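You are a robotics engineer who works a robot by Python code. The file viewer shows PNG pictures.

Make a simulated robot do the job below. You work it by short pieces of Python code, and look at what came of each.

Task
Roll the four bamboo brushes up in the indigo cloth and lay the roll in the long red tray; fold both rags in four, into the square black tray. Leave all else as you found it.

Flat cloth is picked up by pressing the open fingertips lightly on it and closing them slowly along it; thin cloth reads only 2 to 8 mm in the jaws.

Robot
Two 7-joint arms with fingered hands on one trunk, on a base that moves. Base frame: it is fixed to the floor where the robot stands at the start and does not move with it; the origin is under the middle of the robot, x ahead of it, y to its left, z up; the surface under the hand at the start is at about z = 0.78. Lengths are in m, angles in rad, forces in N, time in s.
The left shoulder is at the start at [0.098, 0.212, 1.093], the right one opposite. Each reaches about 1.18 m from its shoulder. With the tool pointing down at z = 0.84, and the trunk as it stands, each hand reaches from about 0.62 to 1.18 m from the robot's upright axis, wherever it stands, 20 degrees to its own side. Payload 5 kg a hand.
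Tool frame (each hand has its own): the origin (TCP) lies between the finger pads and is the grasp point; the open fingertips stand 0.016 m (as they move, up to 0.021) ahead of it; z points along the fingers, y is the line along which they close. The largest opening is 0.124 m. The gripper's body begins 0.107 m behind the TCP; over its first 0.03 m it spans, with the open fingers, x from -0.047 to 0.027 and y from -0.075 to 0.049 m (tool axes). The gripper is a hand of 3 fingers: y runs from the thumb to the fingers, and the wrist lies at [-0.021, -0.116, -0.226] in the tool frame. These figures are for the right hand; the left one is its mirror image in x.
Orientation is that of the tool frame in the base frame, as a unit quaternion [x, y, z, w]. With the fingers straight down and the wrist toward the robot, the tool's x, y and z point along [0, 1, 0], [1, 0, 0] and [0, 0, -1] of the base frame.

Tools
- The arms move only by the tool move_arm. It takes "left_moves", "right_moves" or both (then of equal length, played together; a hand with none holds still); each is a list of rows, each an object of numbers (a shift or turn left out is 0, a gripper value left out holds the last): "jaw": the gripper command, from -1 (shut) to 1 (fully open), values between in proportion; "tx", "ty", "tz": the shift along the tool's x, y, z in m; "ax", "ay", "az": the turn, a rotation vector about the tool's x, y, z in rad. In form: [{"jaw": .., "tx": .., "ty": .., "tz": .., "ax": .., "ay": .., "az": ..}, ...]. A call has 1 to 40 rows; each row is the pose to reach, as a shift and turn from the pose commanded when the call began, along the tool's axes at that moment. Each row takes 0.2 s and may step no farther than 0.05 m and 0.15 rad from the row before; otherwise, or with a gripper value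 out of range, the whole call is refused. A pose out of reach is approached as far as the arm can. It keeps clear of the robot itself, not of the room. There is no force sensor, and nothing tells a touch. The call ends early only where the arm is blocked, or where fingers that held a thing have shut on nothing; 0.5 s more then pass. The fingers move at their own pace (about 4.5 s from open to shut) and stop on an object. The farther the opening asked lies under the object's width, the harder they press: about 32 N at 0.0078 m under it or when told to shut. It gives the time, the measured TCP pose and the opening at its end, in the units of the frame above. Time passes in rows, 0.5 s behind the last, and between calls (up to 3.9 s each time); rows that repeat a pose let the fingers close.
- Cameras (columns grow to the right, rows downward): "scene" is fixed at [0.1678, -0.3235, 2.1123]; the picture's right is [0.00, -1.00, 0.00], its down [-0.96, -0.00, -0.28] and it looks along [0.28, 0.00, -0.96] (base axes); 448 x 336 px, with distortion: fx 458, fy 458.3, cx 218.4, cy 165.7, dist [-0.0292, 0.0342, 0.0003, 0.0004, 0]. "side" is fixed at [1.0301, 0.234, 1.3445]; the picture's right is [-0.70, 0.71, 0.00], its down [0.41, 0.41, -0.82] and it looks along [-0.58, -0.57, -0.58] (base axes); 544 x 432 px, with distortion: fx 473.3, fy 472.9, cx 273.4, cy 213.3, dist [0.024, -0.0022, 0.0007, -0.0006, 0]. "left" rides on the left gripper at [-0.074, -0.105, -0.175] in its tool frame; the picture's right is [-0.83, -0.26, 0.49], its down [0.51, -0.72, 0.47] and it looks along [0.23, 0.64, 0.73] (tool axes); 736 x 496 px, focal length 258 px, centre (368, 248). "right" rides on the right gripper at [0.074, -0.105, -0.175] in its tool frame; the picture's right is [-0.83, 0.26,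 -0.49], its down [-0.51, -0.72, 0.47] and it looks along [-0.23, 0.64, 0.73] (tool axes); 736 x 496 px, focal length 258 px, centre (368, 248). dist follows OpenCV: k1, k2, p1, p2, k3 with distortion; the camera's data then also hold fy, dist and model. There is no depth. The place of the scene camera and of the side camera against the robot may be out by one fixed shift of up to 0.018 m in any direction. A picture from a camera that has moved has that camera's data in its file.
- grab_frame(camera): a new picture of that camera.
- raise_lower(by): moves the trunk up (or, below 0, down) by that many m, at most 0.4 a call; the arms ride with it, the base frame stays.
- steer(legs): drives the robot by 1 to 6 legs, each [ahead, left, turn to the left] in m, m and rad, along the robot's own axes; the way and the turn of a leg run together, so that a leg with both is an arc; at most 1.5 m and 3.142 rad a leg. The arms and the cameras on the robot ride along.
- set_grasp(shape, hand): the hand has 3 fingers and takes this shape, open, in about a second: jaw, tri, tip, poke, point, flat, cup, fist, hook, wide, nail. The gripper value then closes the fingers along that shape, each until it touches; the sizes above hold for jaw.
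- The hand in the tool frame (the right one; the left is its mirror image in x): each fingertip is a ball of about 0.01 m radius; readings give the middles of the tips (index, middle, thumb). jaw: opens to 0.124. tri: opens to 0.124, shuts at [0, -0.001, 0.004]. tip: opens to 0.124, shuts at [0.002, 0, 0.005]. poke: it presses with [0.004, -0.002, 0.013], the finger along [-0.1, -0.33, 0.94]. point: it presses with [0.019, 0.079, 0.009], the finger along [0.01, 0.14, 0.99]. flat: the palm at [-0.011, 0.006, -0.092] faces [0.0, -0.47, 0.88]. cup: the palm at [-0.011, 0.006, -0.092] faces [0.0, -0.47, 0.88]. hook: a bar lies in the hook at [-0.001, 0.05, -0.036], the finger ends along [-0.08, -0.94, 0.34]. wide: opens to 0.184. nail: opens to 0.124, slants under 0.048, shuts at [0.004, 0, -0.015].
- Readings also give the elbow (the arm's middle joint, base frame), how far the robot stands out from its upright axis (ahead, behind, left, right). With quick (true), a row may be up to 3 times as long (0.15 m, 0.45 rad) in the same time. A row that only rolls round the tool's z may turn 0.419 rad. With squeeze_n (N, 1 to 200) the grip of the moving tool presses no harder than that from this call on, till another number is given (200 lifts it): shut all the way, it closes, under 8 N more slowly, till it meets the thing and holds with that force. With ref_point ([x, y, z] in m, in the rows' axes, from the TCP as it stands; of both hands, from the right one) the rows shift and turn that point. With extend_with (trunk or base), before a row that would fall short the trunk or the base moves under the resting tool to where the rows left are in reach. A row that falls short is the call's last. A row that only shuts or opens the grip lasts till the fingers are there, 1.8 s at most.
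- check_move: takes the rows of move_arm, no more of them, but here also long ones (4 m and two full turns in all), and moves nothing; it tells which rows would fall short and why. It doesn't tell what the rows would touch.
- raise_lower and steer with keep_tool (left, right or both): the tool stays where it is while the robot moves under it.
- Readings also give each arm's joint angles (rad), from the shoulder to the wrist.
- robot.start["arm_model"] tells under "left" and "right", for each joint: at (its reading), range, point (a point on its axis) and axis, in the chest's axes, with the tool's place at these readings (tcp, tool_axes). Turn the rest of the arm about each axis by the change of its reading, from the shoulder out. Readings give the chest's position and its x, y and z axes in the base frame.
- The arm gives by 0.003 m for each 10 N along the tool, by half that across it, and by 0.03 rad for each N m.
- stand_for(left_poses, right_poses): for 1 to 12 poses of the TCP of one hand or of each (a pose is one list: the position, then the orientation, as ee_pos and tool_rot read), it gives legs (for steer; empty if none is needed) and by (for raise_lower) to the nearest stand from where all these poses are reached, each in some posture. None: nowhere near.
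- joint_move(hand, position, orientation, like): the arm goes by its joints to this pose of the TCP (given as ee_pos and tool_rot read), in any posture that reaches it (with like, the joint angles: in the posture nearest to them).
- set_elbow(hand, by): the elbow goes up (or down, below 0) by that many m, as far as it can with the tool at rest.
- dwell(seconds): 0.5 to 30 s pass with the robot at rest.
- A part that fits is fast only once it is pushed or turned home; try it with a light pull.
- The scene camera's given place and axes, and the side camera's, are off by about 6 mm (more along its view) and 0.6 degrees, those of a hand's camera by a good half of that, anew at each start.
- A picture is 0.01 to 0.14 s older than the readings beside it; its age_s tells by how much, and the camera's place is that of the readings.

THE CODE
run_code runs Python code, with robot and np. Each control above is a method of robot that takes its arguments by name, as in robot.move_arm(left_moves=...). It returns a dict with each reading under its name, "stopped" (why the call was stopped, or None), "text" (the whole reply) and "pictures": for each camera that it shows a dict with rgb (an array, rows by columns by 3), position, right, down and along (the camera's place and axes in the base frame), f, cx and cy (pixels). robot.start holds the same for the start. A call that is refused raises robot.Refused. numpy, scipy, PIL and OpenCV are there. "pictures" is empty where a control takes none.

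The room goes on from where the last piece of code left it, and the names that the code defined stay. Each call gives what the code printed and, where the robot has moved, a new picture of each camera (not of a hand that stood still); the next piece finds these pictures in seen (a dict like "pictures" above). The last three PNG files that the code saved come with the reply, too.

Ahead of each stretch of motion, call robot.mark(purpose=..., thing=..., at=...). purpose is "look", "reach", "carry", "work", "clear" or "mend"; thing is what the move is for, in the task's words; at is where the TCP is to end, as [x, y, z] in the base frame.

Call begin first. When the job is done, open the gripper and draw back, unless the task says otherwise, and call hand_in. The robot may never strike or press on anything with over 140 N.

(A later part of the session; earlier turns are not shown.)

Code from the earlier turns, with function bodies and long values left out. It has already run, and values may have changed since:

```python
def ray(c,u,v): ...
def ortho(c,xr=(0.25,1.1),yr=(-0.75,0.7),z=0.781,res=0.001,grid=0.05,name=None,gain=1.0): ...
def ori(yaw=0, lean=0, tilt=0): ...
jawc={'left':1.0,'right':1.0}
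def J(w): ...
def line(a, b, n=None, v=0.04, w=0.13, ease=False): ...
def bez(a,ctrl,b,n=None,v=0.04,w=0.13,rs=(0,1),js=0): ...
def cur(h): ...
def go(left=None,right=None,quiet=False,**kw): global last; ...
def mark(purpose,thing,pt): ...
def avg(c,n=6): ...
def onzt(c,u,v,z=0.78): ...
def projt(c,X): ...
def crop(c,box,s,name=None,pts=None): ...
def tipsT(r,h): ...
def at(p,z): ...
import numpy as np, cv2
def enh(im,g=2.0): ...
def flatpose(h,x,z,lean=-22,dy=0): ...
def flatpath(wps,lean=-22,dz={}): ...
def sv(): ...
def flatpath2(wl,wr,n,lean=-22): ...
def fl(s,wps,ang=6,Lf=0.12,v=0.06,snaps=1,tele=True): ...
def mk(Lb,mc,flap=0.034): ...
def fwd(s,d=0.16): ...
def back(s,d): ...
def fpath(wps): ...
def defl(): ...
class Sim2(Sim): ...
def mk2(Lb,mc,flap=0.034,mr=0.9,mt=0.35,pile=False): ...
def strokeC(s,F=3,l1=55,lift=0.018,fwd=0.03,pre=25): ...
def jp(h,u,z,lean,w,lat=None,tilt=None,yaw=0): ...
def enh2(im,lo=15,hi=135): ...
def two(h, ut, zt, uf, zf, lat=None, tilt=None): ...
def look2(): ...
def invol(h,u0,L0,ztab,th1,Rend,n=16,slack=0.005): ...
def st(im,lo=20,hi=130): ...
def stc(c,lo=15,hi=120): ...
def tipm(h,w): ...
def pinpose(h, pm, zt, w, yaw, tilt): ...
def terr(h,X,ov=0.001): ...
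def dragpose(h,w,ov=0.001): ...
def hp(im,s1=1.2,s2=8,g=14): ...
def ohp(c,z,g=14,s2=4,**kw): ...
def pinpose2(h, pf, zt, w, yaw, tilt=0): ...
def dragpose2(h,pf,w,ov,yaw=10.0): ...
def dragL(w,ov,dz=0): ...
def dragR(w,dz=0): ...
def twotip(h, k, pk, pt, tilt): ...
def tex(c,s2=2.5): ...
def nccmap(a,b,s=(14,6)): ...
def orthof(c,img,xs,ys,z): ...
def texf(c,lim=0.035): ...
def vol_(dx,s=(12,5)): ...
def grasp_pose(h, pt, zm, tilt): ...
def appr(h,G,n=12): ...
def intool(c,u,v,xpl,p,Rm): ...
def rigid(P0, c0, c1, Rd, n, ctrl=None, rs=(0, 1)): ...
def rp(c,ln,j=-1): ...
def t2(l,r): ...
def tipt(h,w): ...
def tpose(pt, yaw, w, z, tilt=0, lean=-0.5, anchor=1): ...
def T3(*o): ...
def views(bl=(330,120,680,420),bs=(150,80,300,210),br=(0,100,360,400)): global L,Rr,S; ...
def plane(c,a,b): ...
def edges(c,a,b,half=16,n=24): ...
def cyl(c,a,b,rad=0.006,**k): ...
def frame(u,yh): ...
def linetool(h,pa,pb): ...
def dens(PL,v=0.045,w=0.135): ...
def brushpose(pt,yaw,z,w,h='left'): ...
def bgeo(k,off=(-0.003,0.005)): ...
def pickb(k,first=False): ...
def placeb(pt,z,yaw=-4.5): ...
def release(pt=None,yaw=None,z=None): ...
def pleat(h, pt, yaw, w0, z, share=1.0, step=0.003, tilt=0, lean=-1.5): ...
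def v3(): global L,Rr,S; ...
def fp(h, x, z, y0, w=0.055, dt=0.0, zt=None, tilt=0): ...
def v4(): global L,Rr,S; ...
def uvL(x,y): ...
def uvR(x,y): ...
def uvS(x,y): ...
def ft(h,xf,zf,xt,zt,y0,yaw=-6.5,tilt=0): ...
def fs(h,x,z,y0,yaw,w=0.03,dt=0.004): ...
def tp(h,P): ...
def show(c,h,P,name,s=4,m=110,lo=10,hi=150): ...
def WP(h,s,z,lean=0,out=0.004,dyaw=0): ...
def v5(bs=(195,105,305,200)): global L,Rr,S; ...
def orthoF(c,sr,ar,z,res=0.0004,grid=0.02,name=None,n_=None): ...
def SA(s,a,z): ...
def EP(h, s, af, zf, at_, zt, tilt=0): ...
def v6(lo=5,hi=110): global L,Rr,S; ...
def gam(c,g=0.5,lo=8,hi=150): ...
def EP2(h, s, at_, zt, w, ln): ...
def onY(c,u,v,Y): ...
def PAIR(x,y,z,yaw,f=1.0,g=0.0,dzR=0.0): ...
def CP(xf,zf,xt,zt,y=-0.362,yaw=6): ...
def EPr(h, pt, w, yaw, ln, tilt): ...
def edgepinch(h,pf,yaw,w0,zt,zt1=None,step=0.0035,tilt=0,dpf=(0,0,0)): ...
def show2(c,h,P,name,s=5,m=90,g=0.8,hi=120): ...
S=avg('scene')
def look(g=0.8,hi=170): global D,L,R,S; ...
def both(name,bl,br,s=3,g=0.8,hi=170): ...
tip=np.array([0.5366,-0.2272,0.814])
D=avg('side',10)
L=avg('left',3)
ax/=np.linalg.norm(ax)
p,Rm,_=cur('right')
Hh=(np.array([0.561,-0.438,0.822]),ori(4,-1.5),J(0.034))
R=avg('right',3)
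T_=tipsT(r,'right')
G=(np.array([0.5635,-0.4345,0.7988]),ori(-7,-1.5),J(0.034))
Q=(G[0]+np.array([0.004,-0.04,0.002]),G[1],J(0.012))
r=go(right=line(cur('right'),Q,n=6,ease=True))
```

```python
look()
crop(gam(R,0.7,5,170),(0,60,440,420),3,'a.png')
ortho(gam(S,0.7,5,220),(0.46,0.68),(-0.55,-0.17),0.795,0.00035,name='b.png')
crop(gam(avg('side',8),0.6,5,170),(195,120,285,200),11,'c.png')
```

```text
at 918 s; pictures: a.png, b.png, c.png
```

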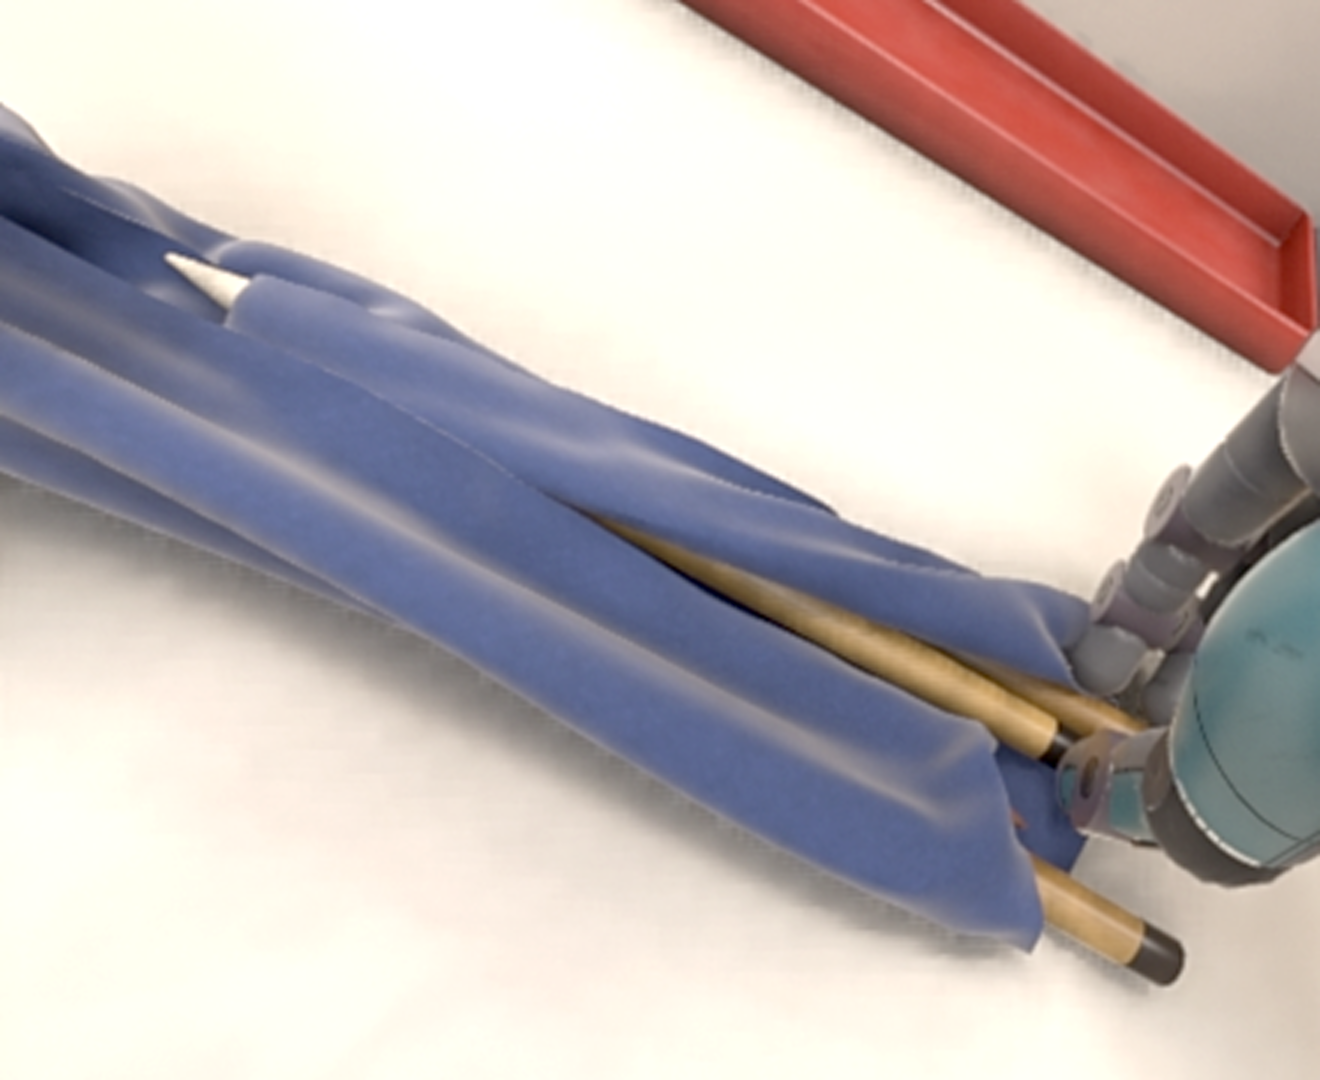

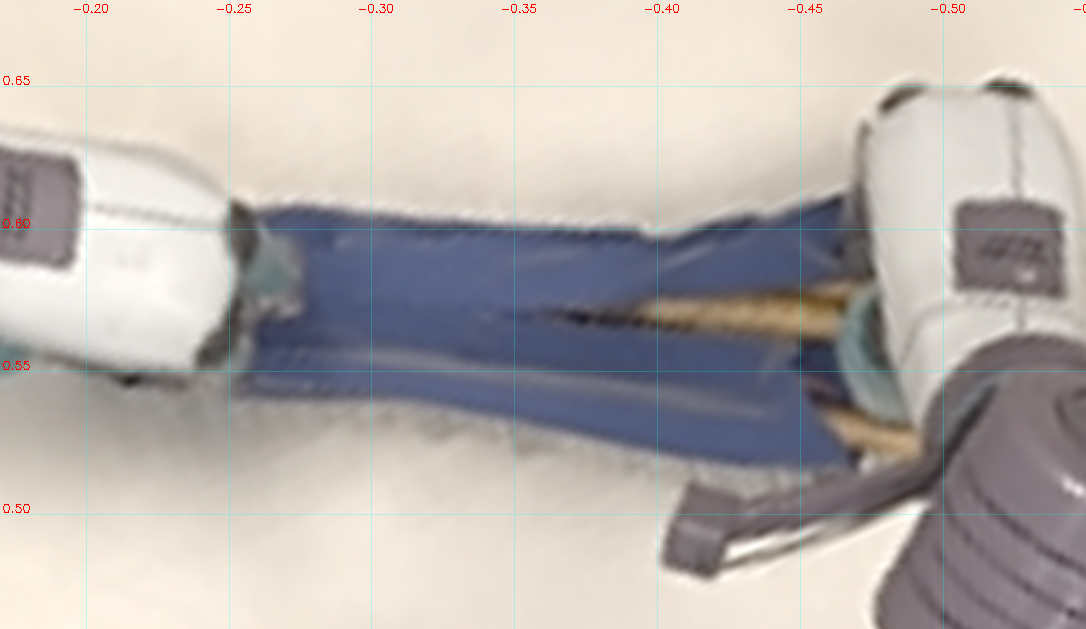

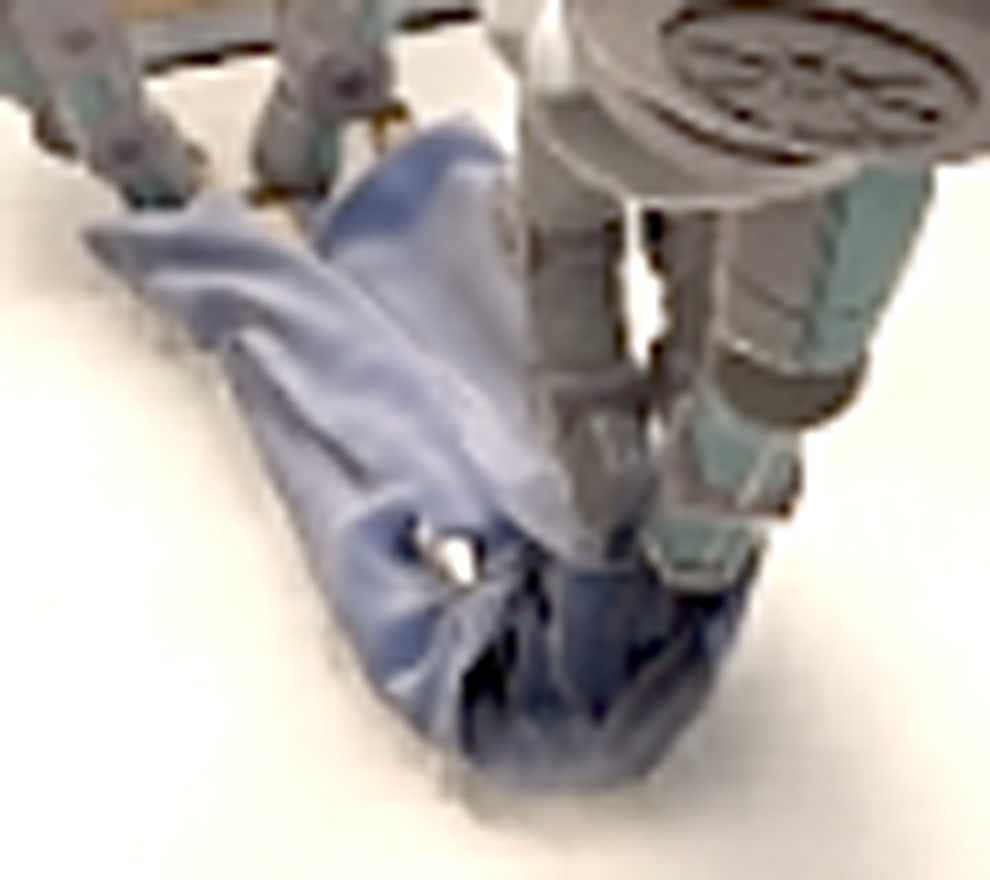

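```python
P1=(np.array([0.468,-0.222,0.806]),ori(-80,-8),-1)
mark('mend','indigo cloth',P1[0])
r=go(left=bez(cur('left'),[[0.49,-0.218,0.842]],P1,n=8),quiet=True)
look()
crop(gam(R,0.7,5,170),(0,60,440,420),3,'a.png')
ortho(gam(S,0.7,5,220),(0.42,0.68),(-0.55,-0.17),0.795,0.00035,name='b.png')
crop(gam(D,0.6,5,170),(195,120,315,210),9,'c.png')
```

```text
at 922 s; pictures: scene, right, left, side, a.png, b.png, c.png
```

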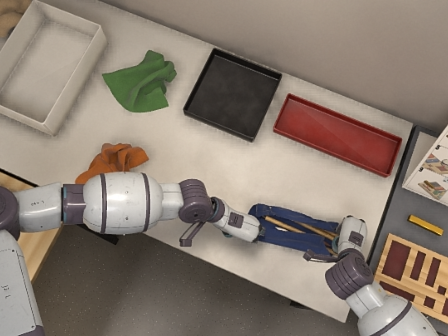

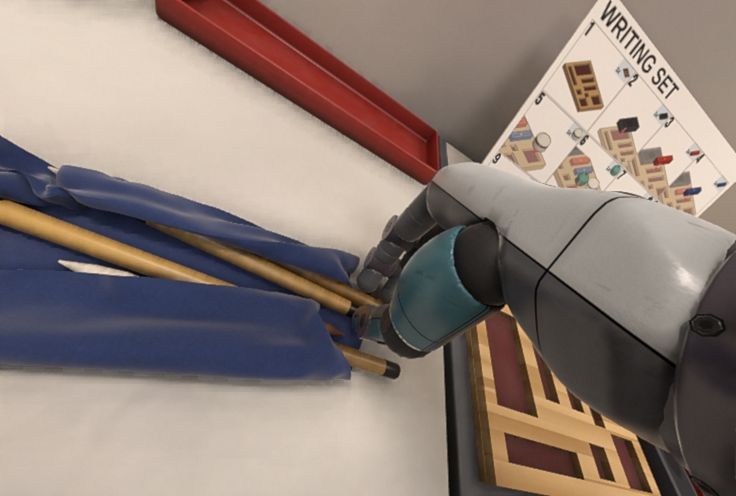

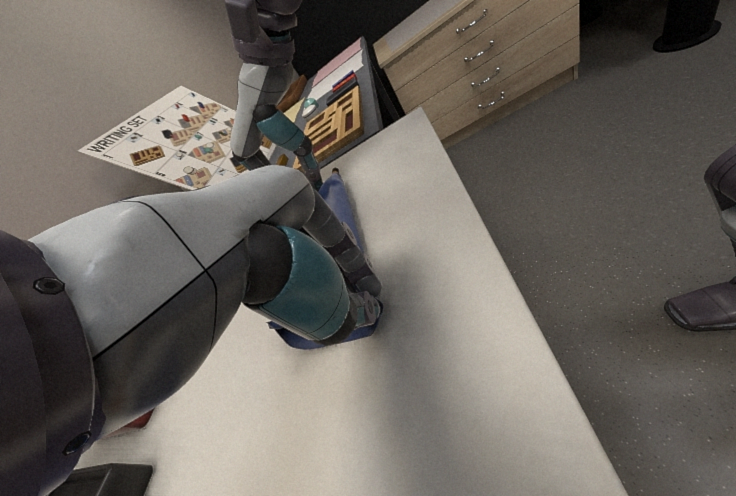

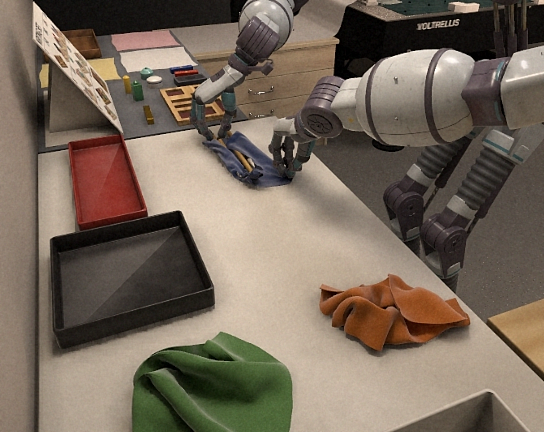

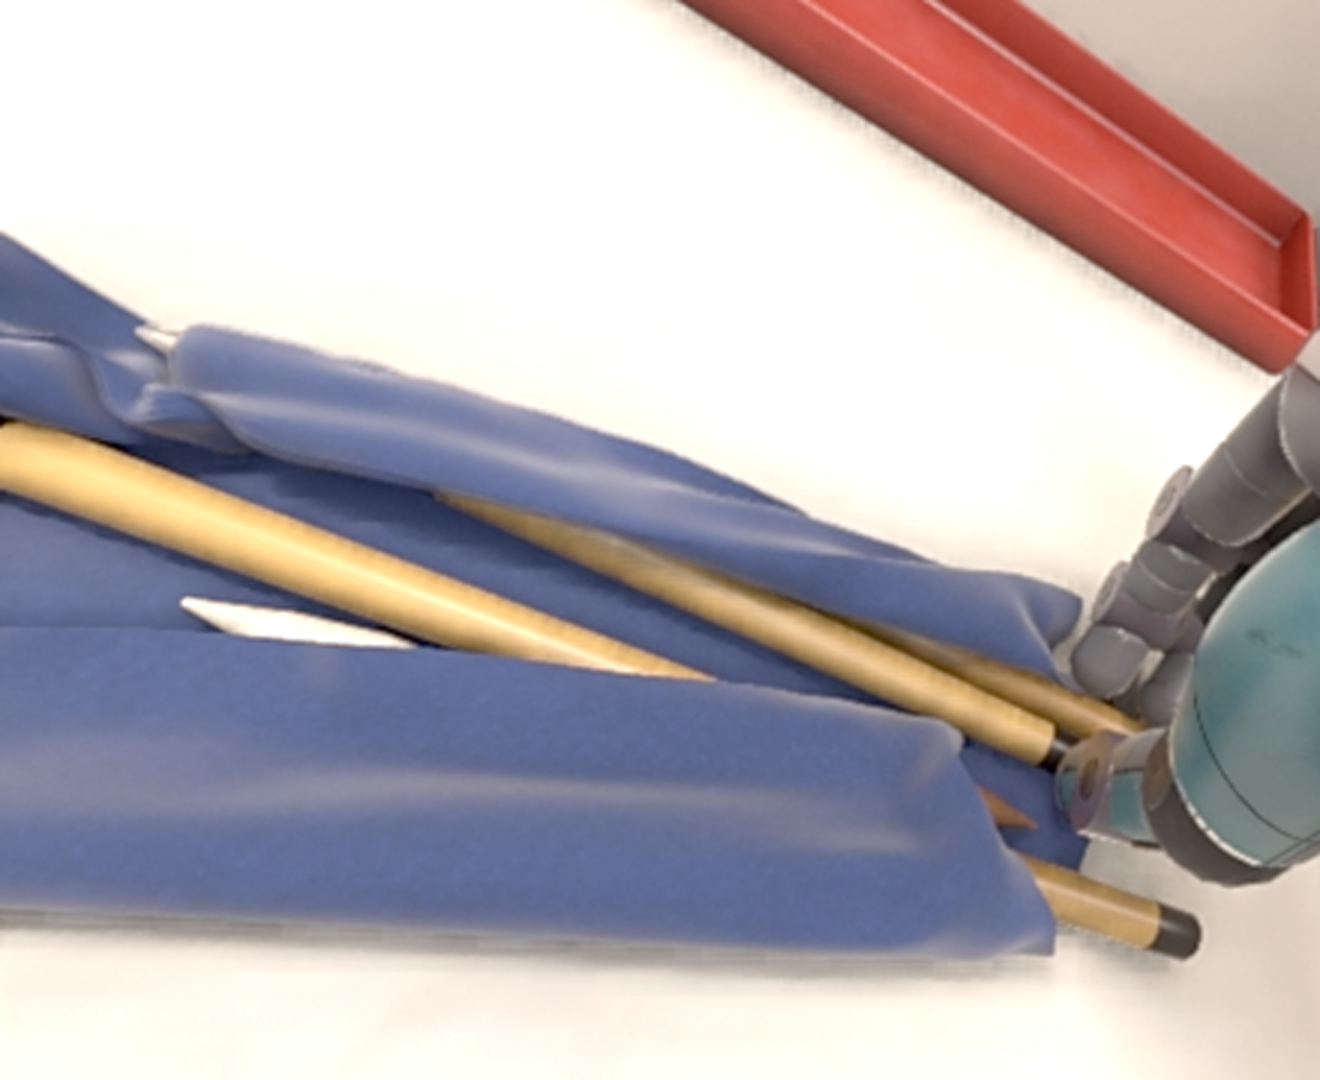

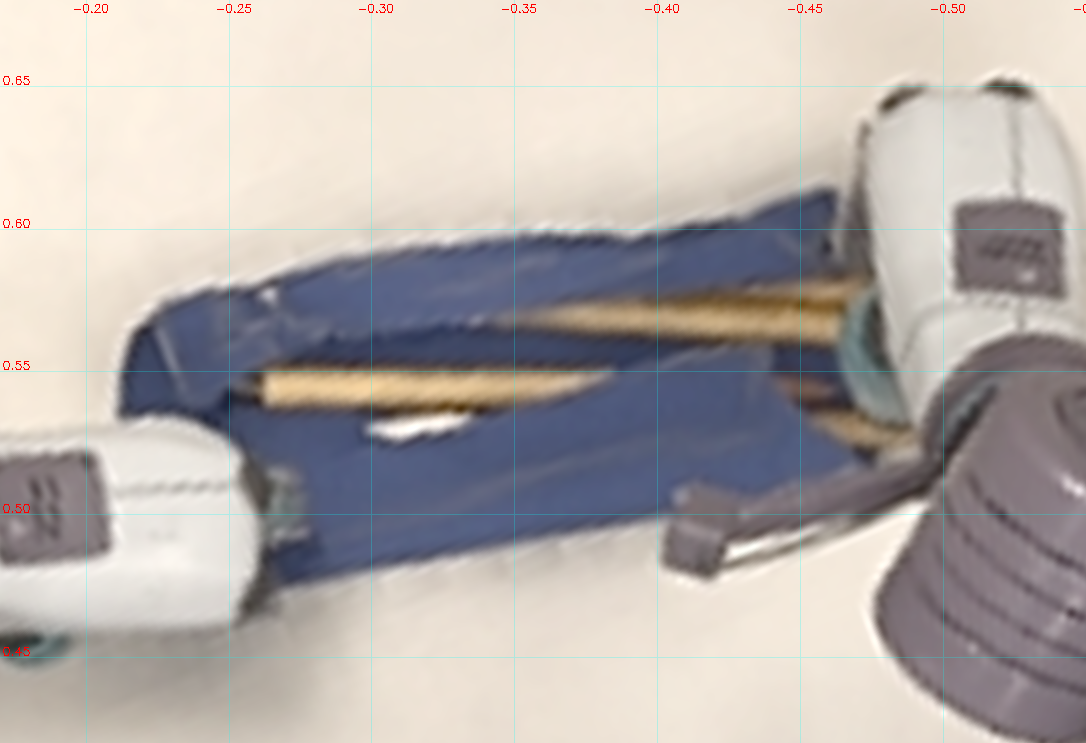

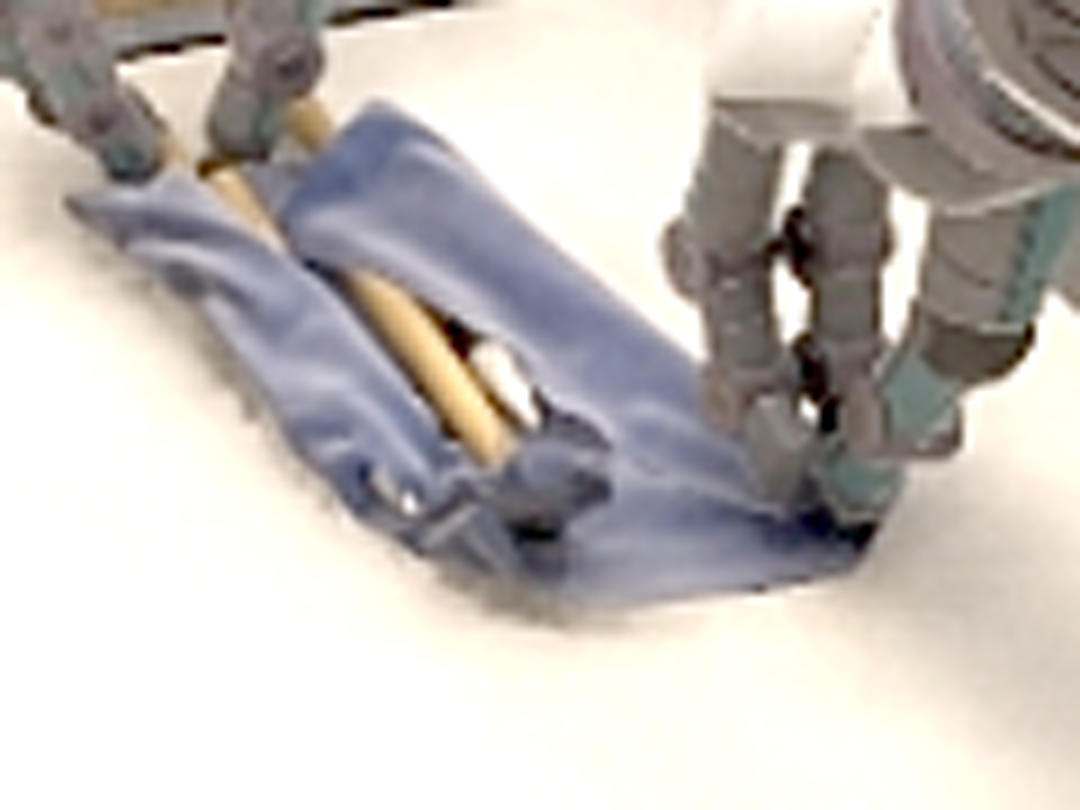

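```python
p,Rm,_=cur('left')
H=(np.array([0.555,-0.222,0.852]),ori(-90,-8),J(0.036))
mark('mend','indigo cloth',H[0])
o=(p,Rm,J(0.03))
r=go(left=[(p,Rm,J(0.016)),o]+bez(o,[[0.462,-0.215,0.85],[0.50,-0.215,0.86]],H,n=9,rs=(0.15,1)))
look()
crop(gam(L,0.6,5,150),(290,170,490,390),5,'a.png')
crop(gam(R,0.6,5,150),(0,90,200,280),5,'b.png')
crop(gam(avg('side',8),0.6,5,170),(205,130,305,205),10,'c.png')
```

```text
t 925.9 left at [ 0.5544 -0.2219  0.8527] err mm [-0.6  0.1  0.7] rot [0.001 0.006 0.   ] w 0.0335 tips [[-0.0077, 0.027, 0.0054], [0.0162, 0.0277, 0.0053], [-0.0001, -0.0289, 0.004]]
at 927 s; pictures: scene, left, side, a.png, b.png, c.png
```

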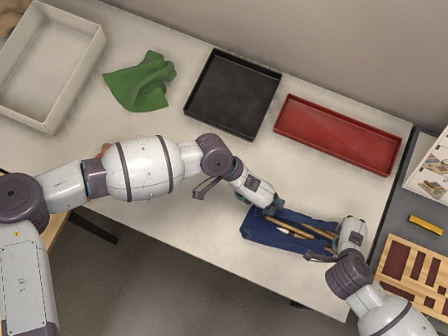

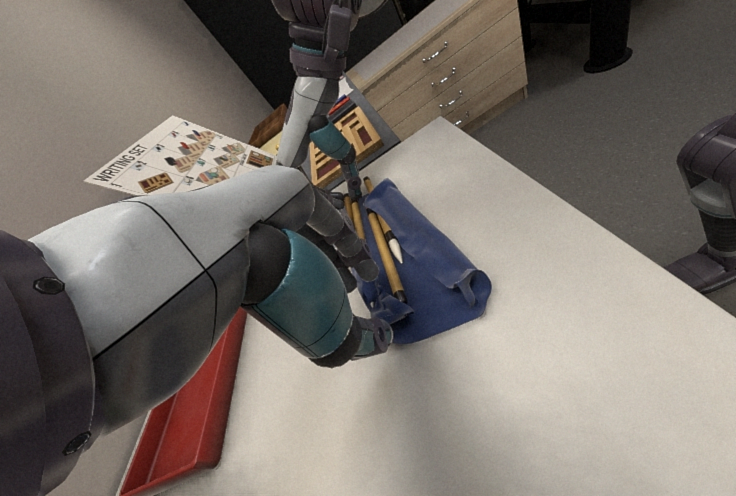

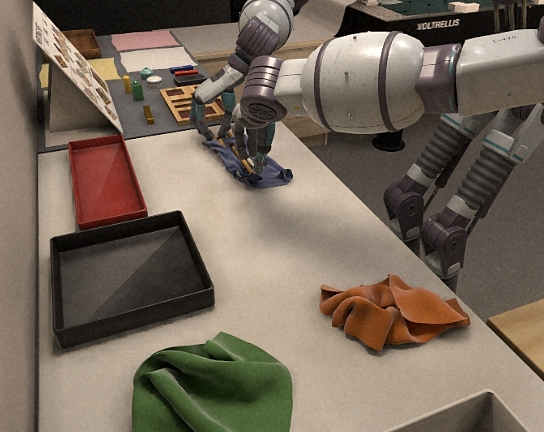

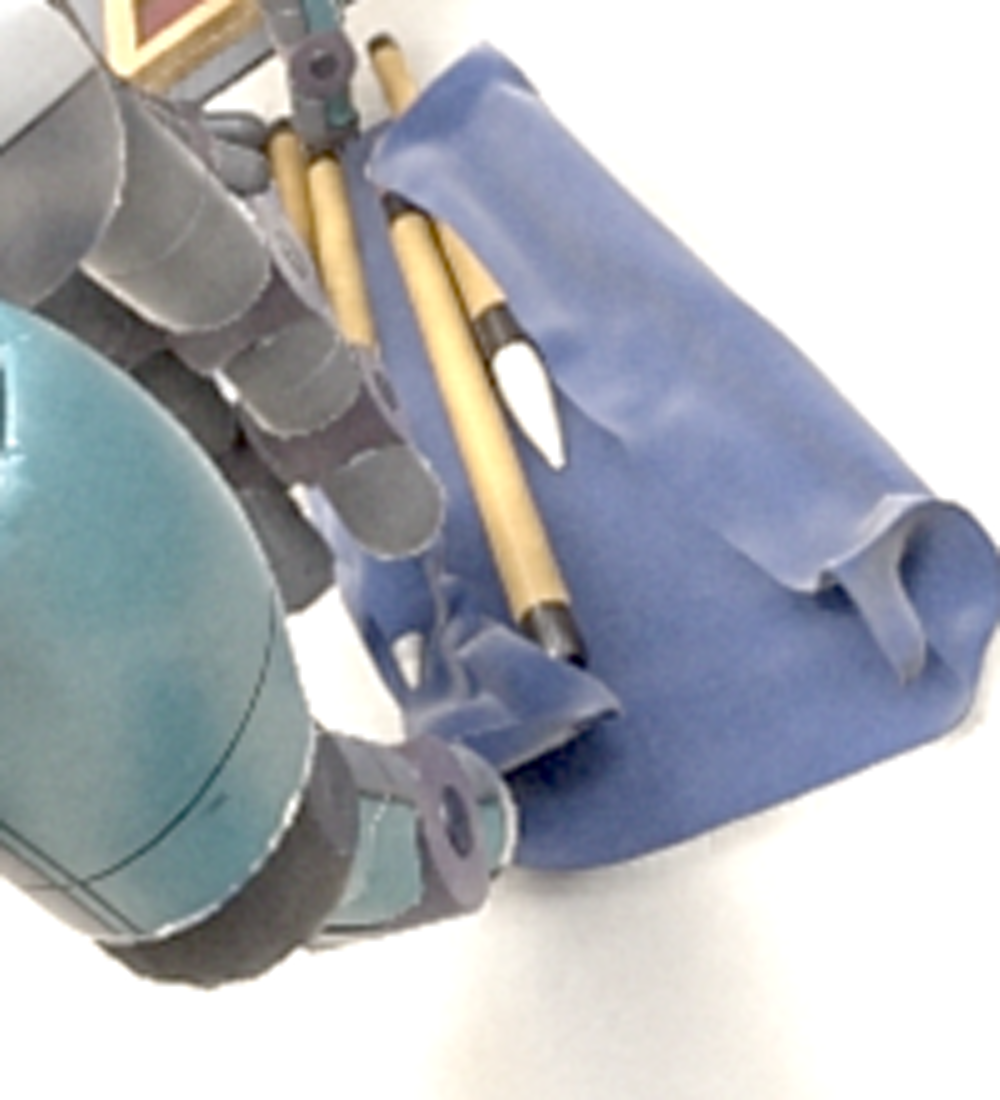

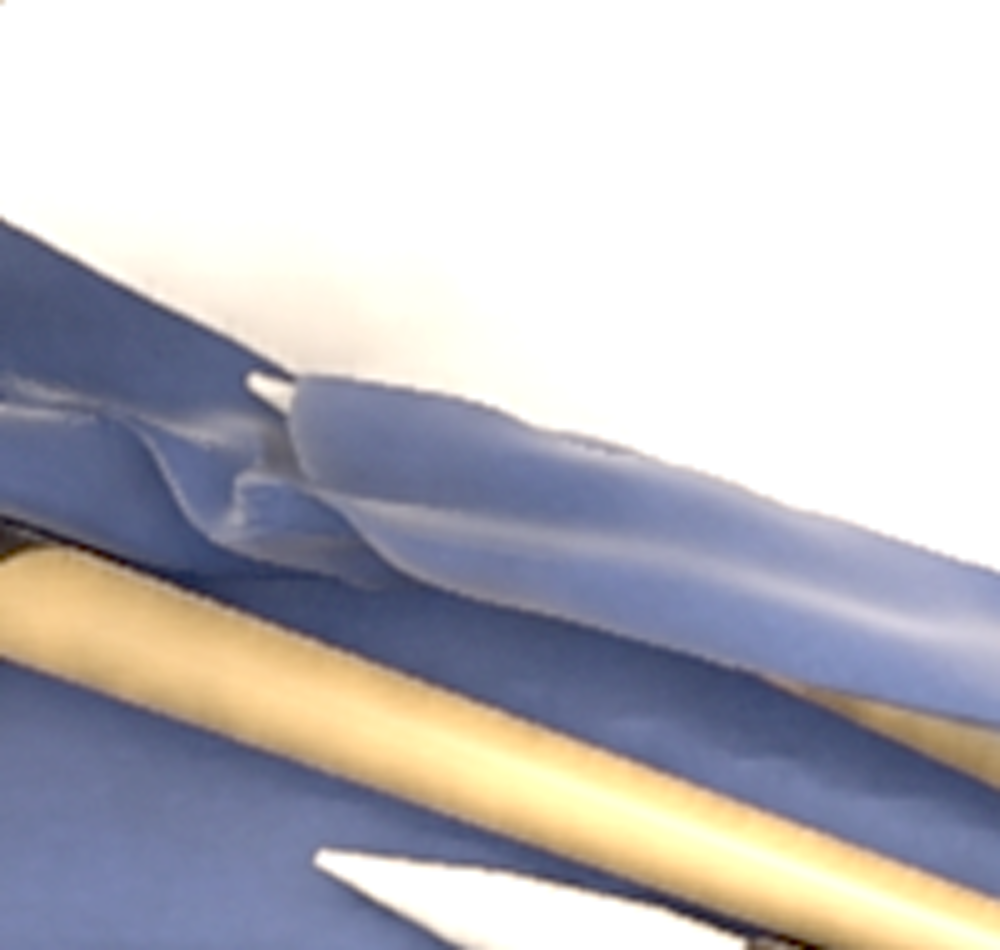

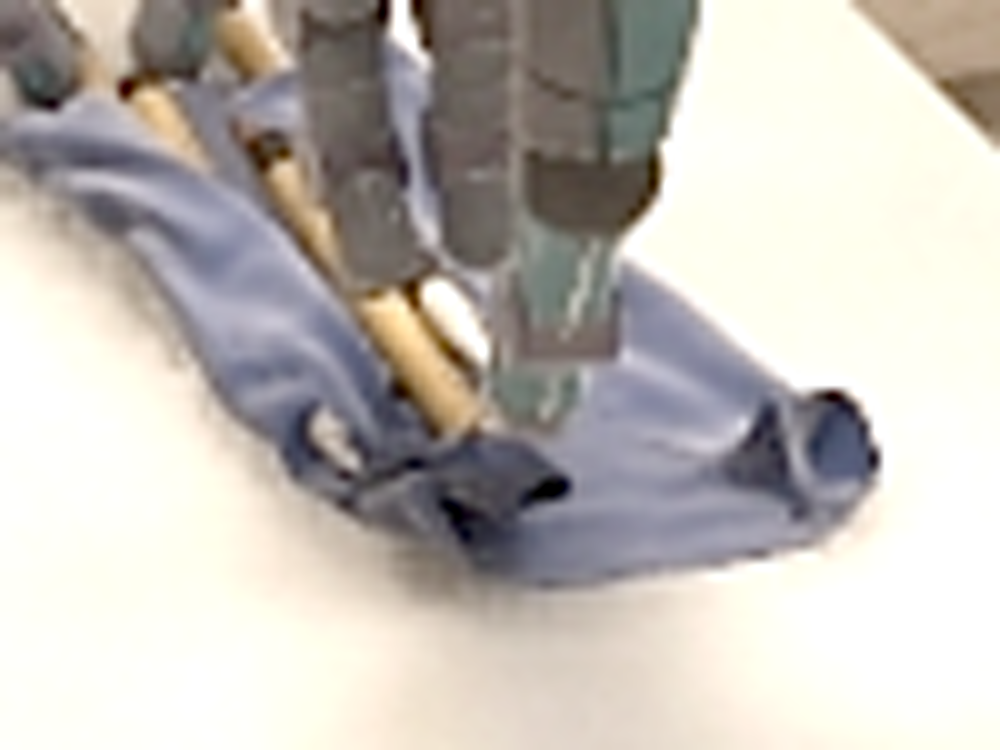

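```python
Lp=lambda x,y:(L,290+x/5-.5,170+y/5-.5)
Dp=lambda x,y:(D,205+x/10-.5+2.5,130+y/10-.5-0.2)
Rp=lambda x,y:(R,x/5-.5,90+y/5-.5)
print('corner',T3(Lp(620,710),Dp(568,487)))
print('ridge',T3(Lp(495,622),Dp(480,437)))
print('tip',T3(Lp(413,688),Dp(358,470)),T3(Lp(413,688),Rp(248,378)))
print('b2 end',onzt(L,290+565/5,170+650/5,0.793))
print('edge',T3(Lp(510,772),Dp(445,497)))
print('Acorner',T3(Lp(905,685),Dp(800,520)))
a=ortho(gam(L,0.6,5,150),(0.44,0.62),(-0.34,-0.18),0.80,0.0002,0.01,name='a.png')
a=ortho(gam(S,0.6,5,200),(0.42,0.68),(-0.55,-0.17),0.79,0.00035,name='b.png')
```

```text
corner (array([ 0.5317, -0.2256,  0.7975]), [0.0, 0.0])
ridge (array([ 0.5459, -0.2505,  0.8026]), [0.0033, 0.0033])
tip (array([ 0.5722, -0.2536,  0.7959]), [0.0006, 0.0006]) (array([ 0.5731, -0.2551,  0.7946]), [0.0002, 0.0002])
b2 end [ 0.5387 -0.2457  0.793 ]
edge (array([ 0.5583, -0.2264,  0.7984]), [0.0027, 0.0027])
Acorner (array([ 0.4832, -0.2093,  0.7876]), [0.0012, 0.0012])
at 927 s; pictures: a.png, b.png
```

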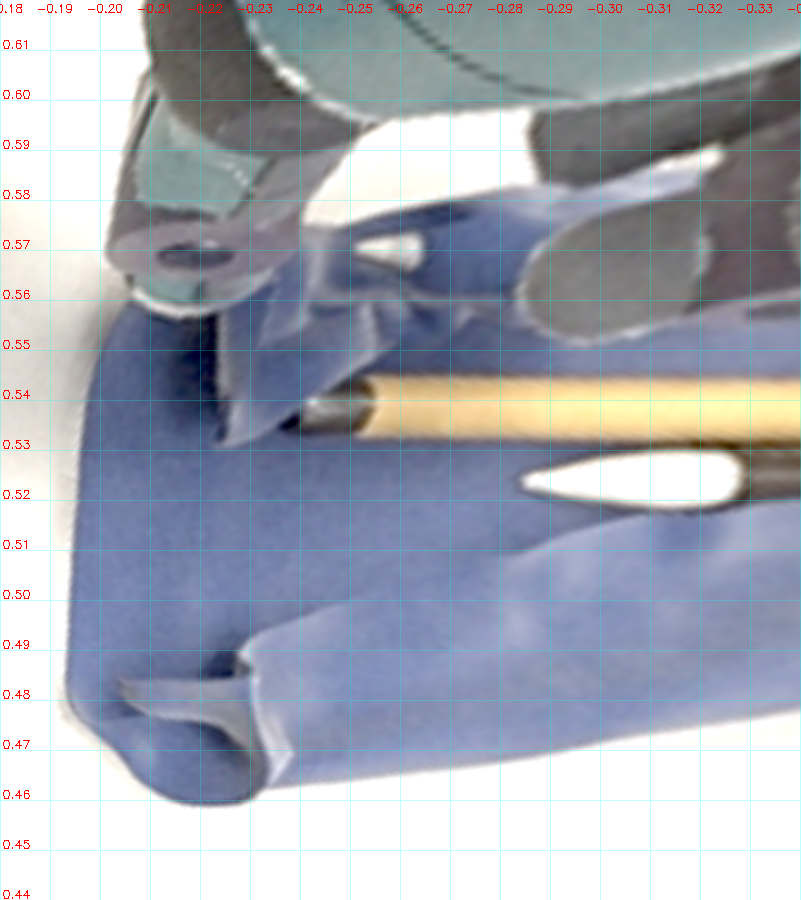

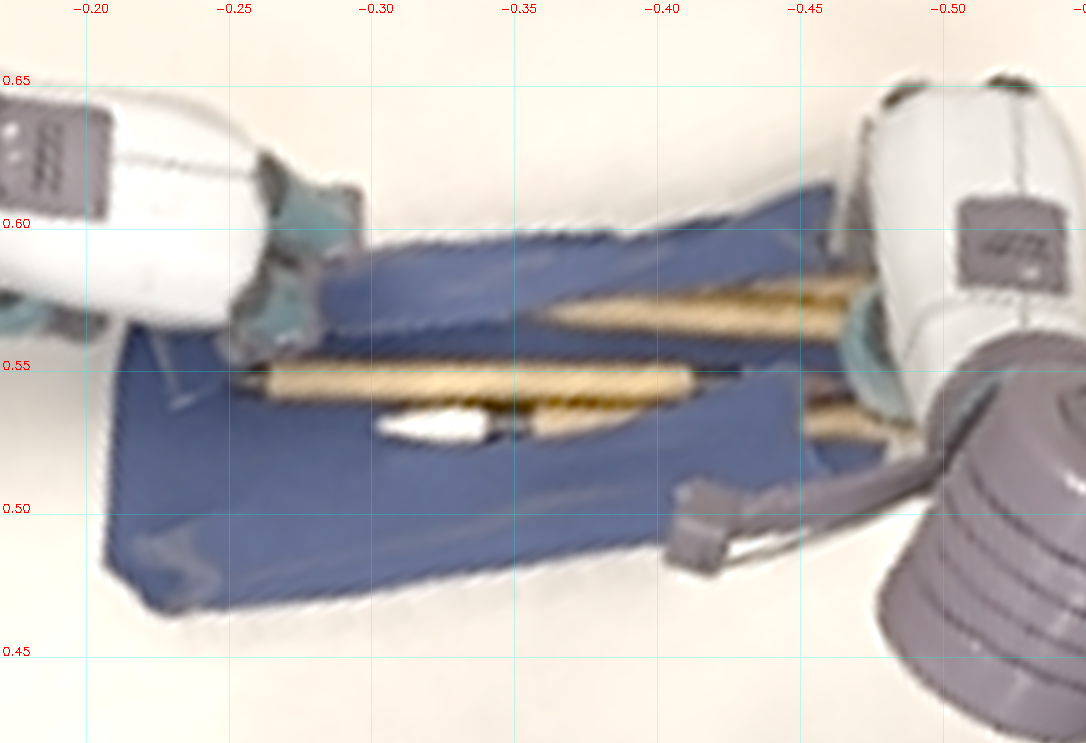

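```python
w0=0.05
Rm=ori(-4,-1.5)
d0=(np.array([0.5525,-0.2295,0.8022]),Rm,J(w0));print(tp('left',d0))
n=14;cl=[]
for i in range(1,n+1):
    f=i/n;cl.append((d0[0]+np.array([0.007*f,-0.001*f,0.001*f]),Rm,J(w0*(1-f)) if i<n else -1))
mark('mend','indigo cloth',cl[-1][0])
hv=(d0[0]+[0,0,0.022],Rm,J(w0))
r=go(left=line(cur('left'),hv,n=14,ease=True))
L=avg('left',3)
crop(gam(L,0.6,5,150),(280,190,500,400),5,'a.png',np.vstack([tp('left',d0),tp('left',cl[-1])]))
ortho(gam(L,0.6,5,150),(0.48,0.62),(-0.31,-0.18),0.798,0.00016,0.01,name='b.png');
```

```text
[[ 0.5864 -0.2409  0.7981]
 [ 0.5887 -0.2157  0.7981]
 [ 0.5167 -0.227   0.7976]]
Traceback (most recent call last):
  File "code277", line 9, in <module>
    r=go(left=line(cur('left'),hv,n=14,ease=True))
  File "code7", line 50, in go
    r=robot.move_arm(**{h+'_moves':torows(h,v) for h,v in part.items()},**kw);last=r
Refused: row 6 steps farther than a row can; nothing moved
at 927 s; pictures: scene, side
```

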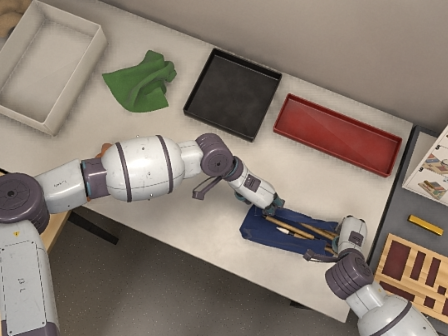

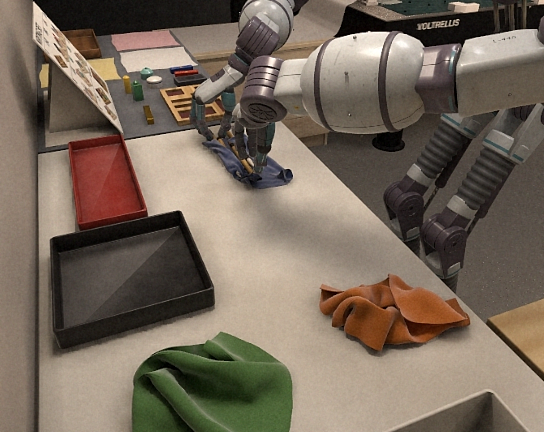

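```python
r=go(left=line(cur('left'),hv,n=17,ease=True))
L=avg('left',3)
crop(gam(L,0.6,5,150),(280,190,500,400),5,'a.png',np.vstack([tp('left',d0),tp('left',cl[-1])]))
ortho(gam(L,0.6,5,150),(0.48,0.62),(-0.31,-0.18),0.798,0.00016,0.01,name='b.png');
```

```text
t 930.8 left at [ 0.5527 -0.2296  0.8248] err mm [ 0.2 -0.1  0.6] rot [-0.002 -0.     0.001] w 0.0471 tips [[-0.0083, 0.0355, 0.0052], [0.0158, 0.0351, 0.0052], [0.0001, -0.0356, 0.0033]]
at 932 s; pictures: scene, left, side, a.png, b.png
```

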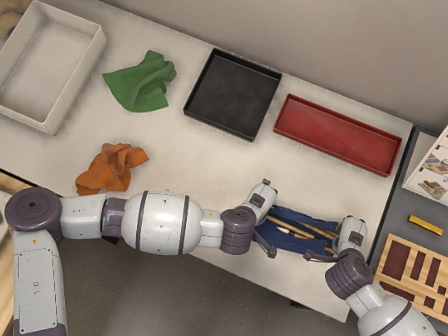

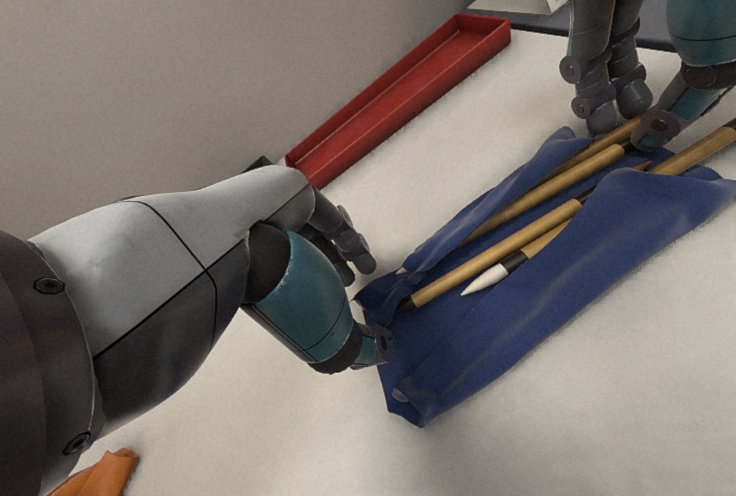

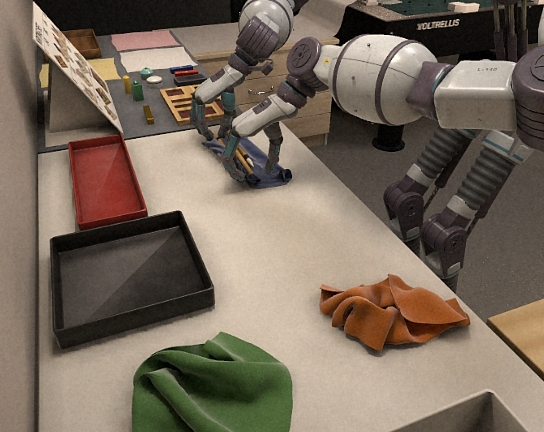

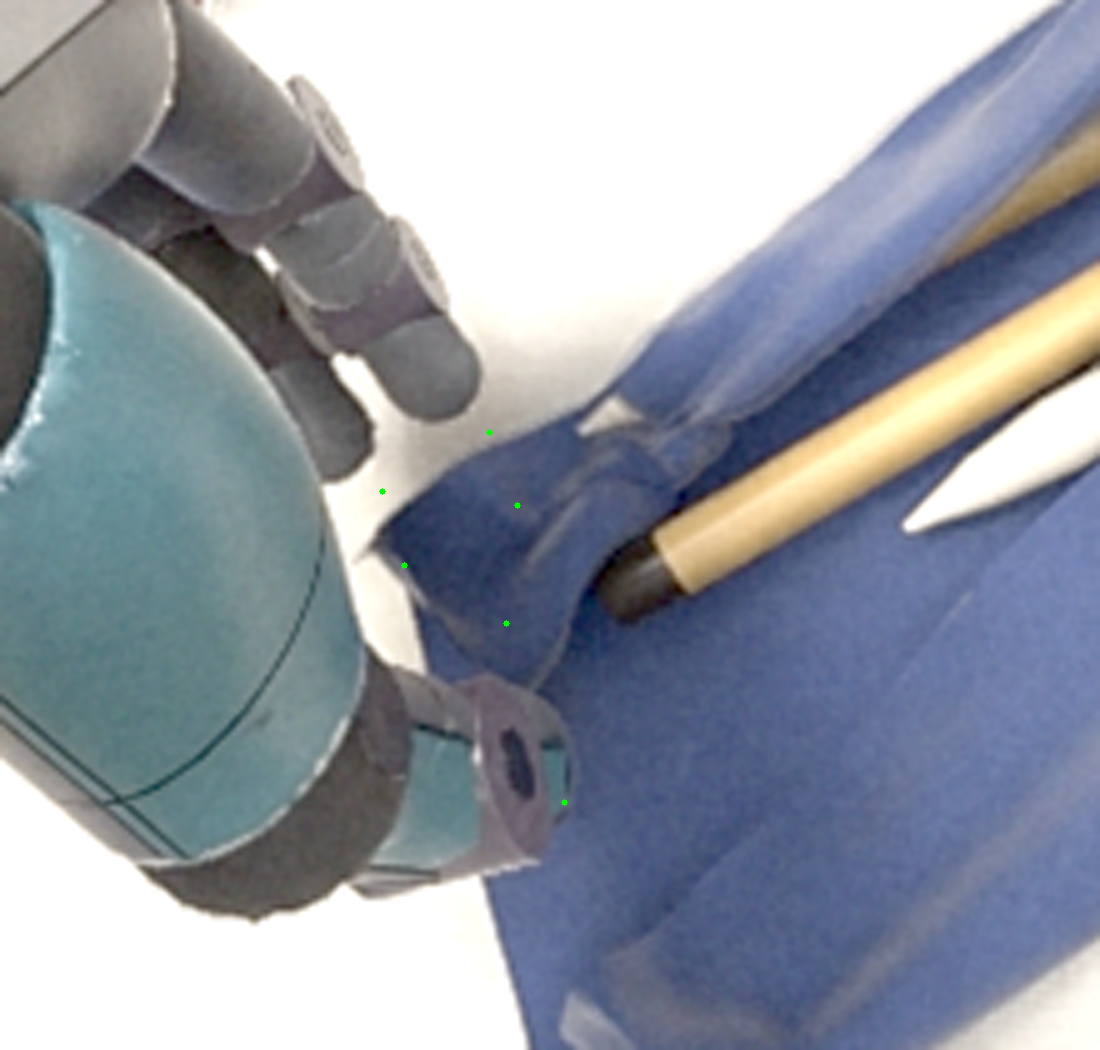

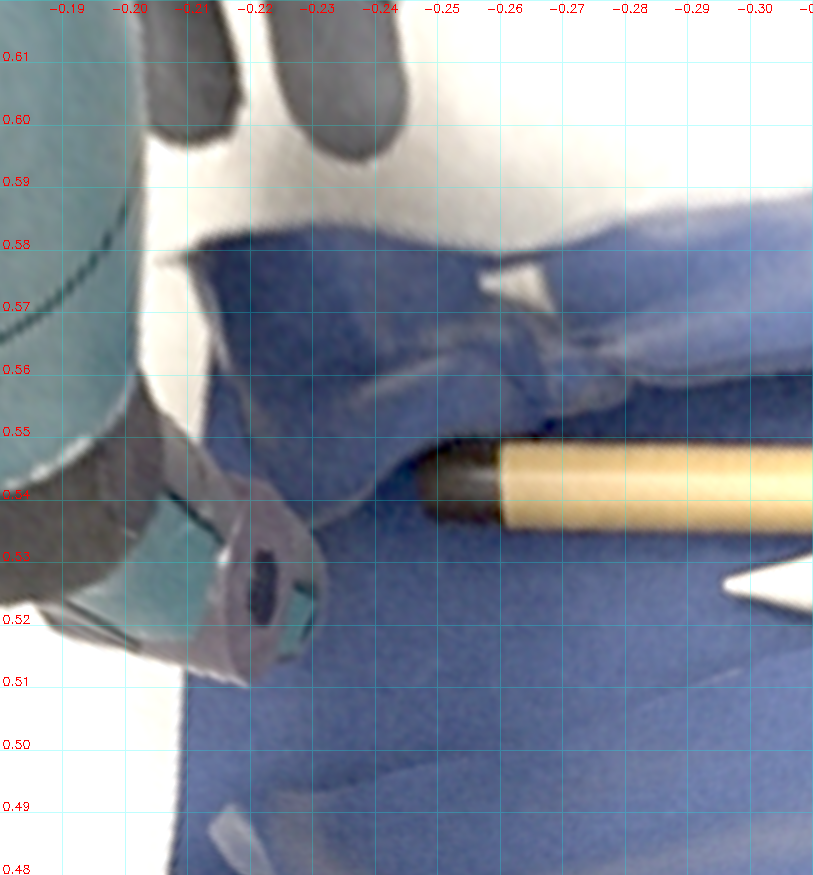

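```python
w0=0.056
d0=(np.array([0.5565,-0.2315,0.8022]),Rm,J(w0))
n=14;cl=[]
for i in range(1,n+1):
    f=i/n;cl.append((d0[0]+np.array([0.004*f,0,0.0015*f]),Rm,J(w0*(1-f)) if i<n else -1))
mark('mend','indigo cloth',cl[-1][0])
r=go(left=line(cur('left'),d0,n=3,ease=True)+cl+[cl[-1]],squeeze_n=25)
Q=(np.array([0.578,-0.202,0.815]),ori(-6,-1.5),-1)
mark('mend','indigo cloth',Q[0])
r=go(left=bez(cur('left'),[[0.566,-0.205,0.806]],Q,n=7))
look()
crop(gam(L,0.6,5,150),(300,80,736,440),3,'a.png')
crop(gam(R,0.6,5,150),(0,60,440,420),3,'b.png')
crop(gam(D,0.6,5,170),(195,120,315,210),9,'c.png')
```

```text
t 936.8 left at [ 0.5597 -0.2314  0.804 ] err mm [-0.8  0.1  0.3] rot [-0.002 -0.    -0.001] w 0.0046 tips [[-0.0081, 0.011, 0.0041], [0.015, 0.0087, 0.0018], [0.0, -0.006, 0.0005]]
t 938.8 left at [ 0.5776 -0.2015  0.8156] err mm [-0.4  0.5  0.6] rot [-0.002 -0.     0.006] w 0.004 tips [[-0.0065, 0.0108, 0.0042], [0.0155, 0.0075, 0.0017], [0.0015, -0.0052, 0.0007]]
at 939 s; pictures: scene, left, side, a.png, b.png, c.png
```

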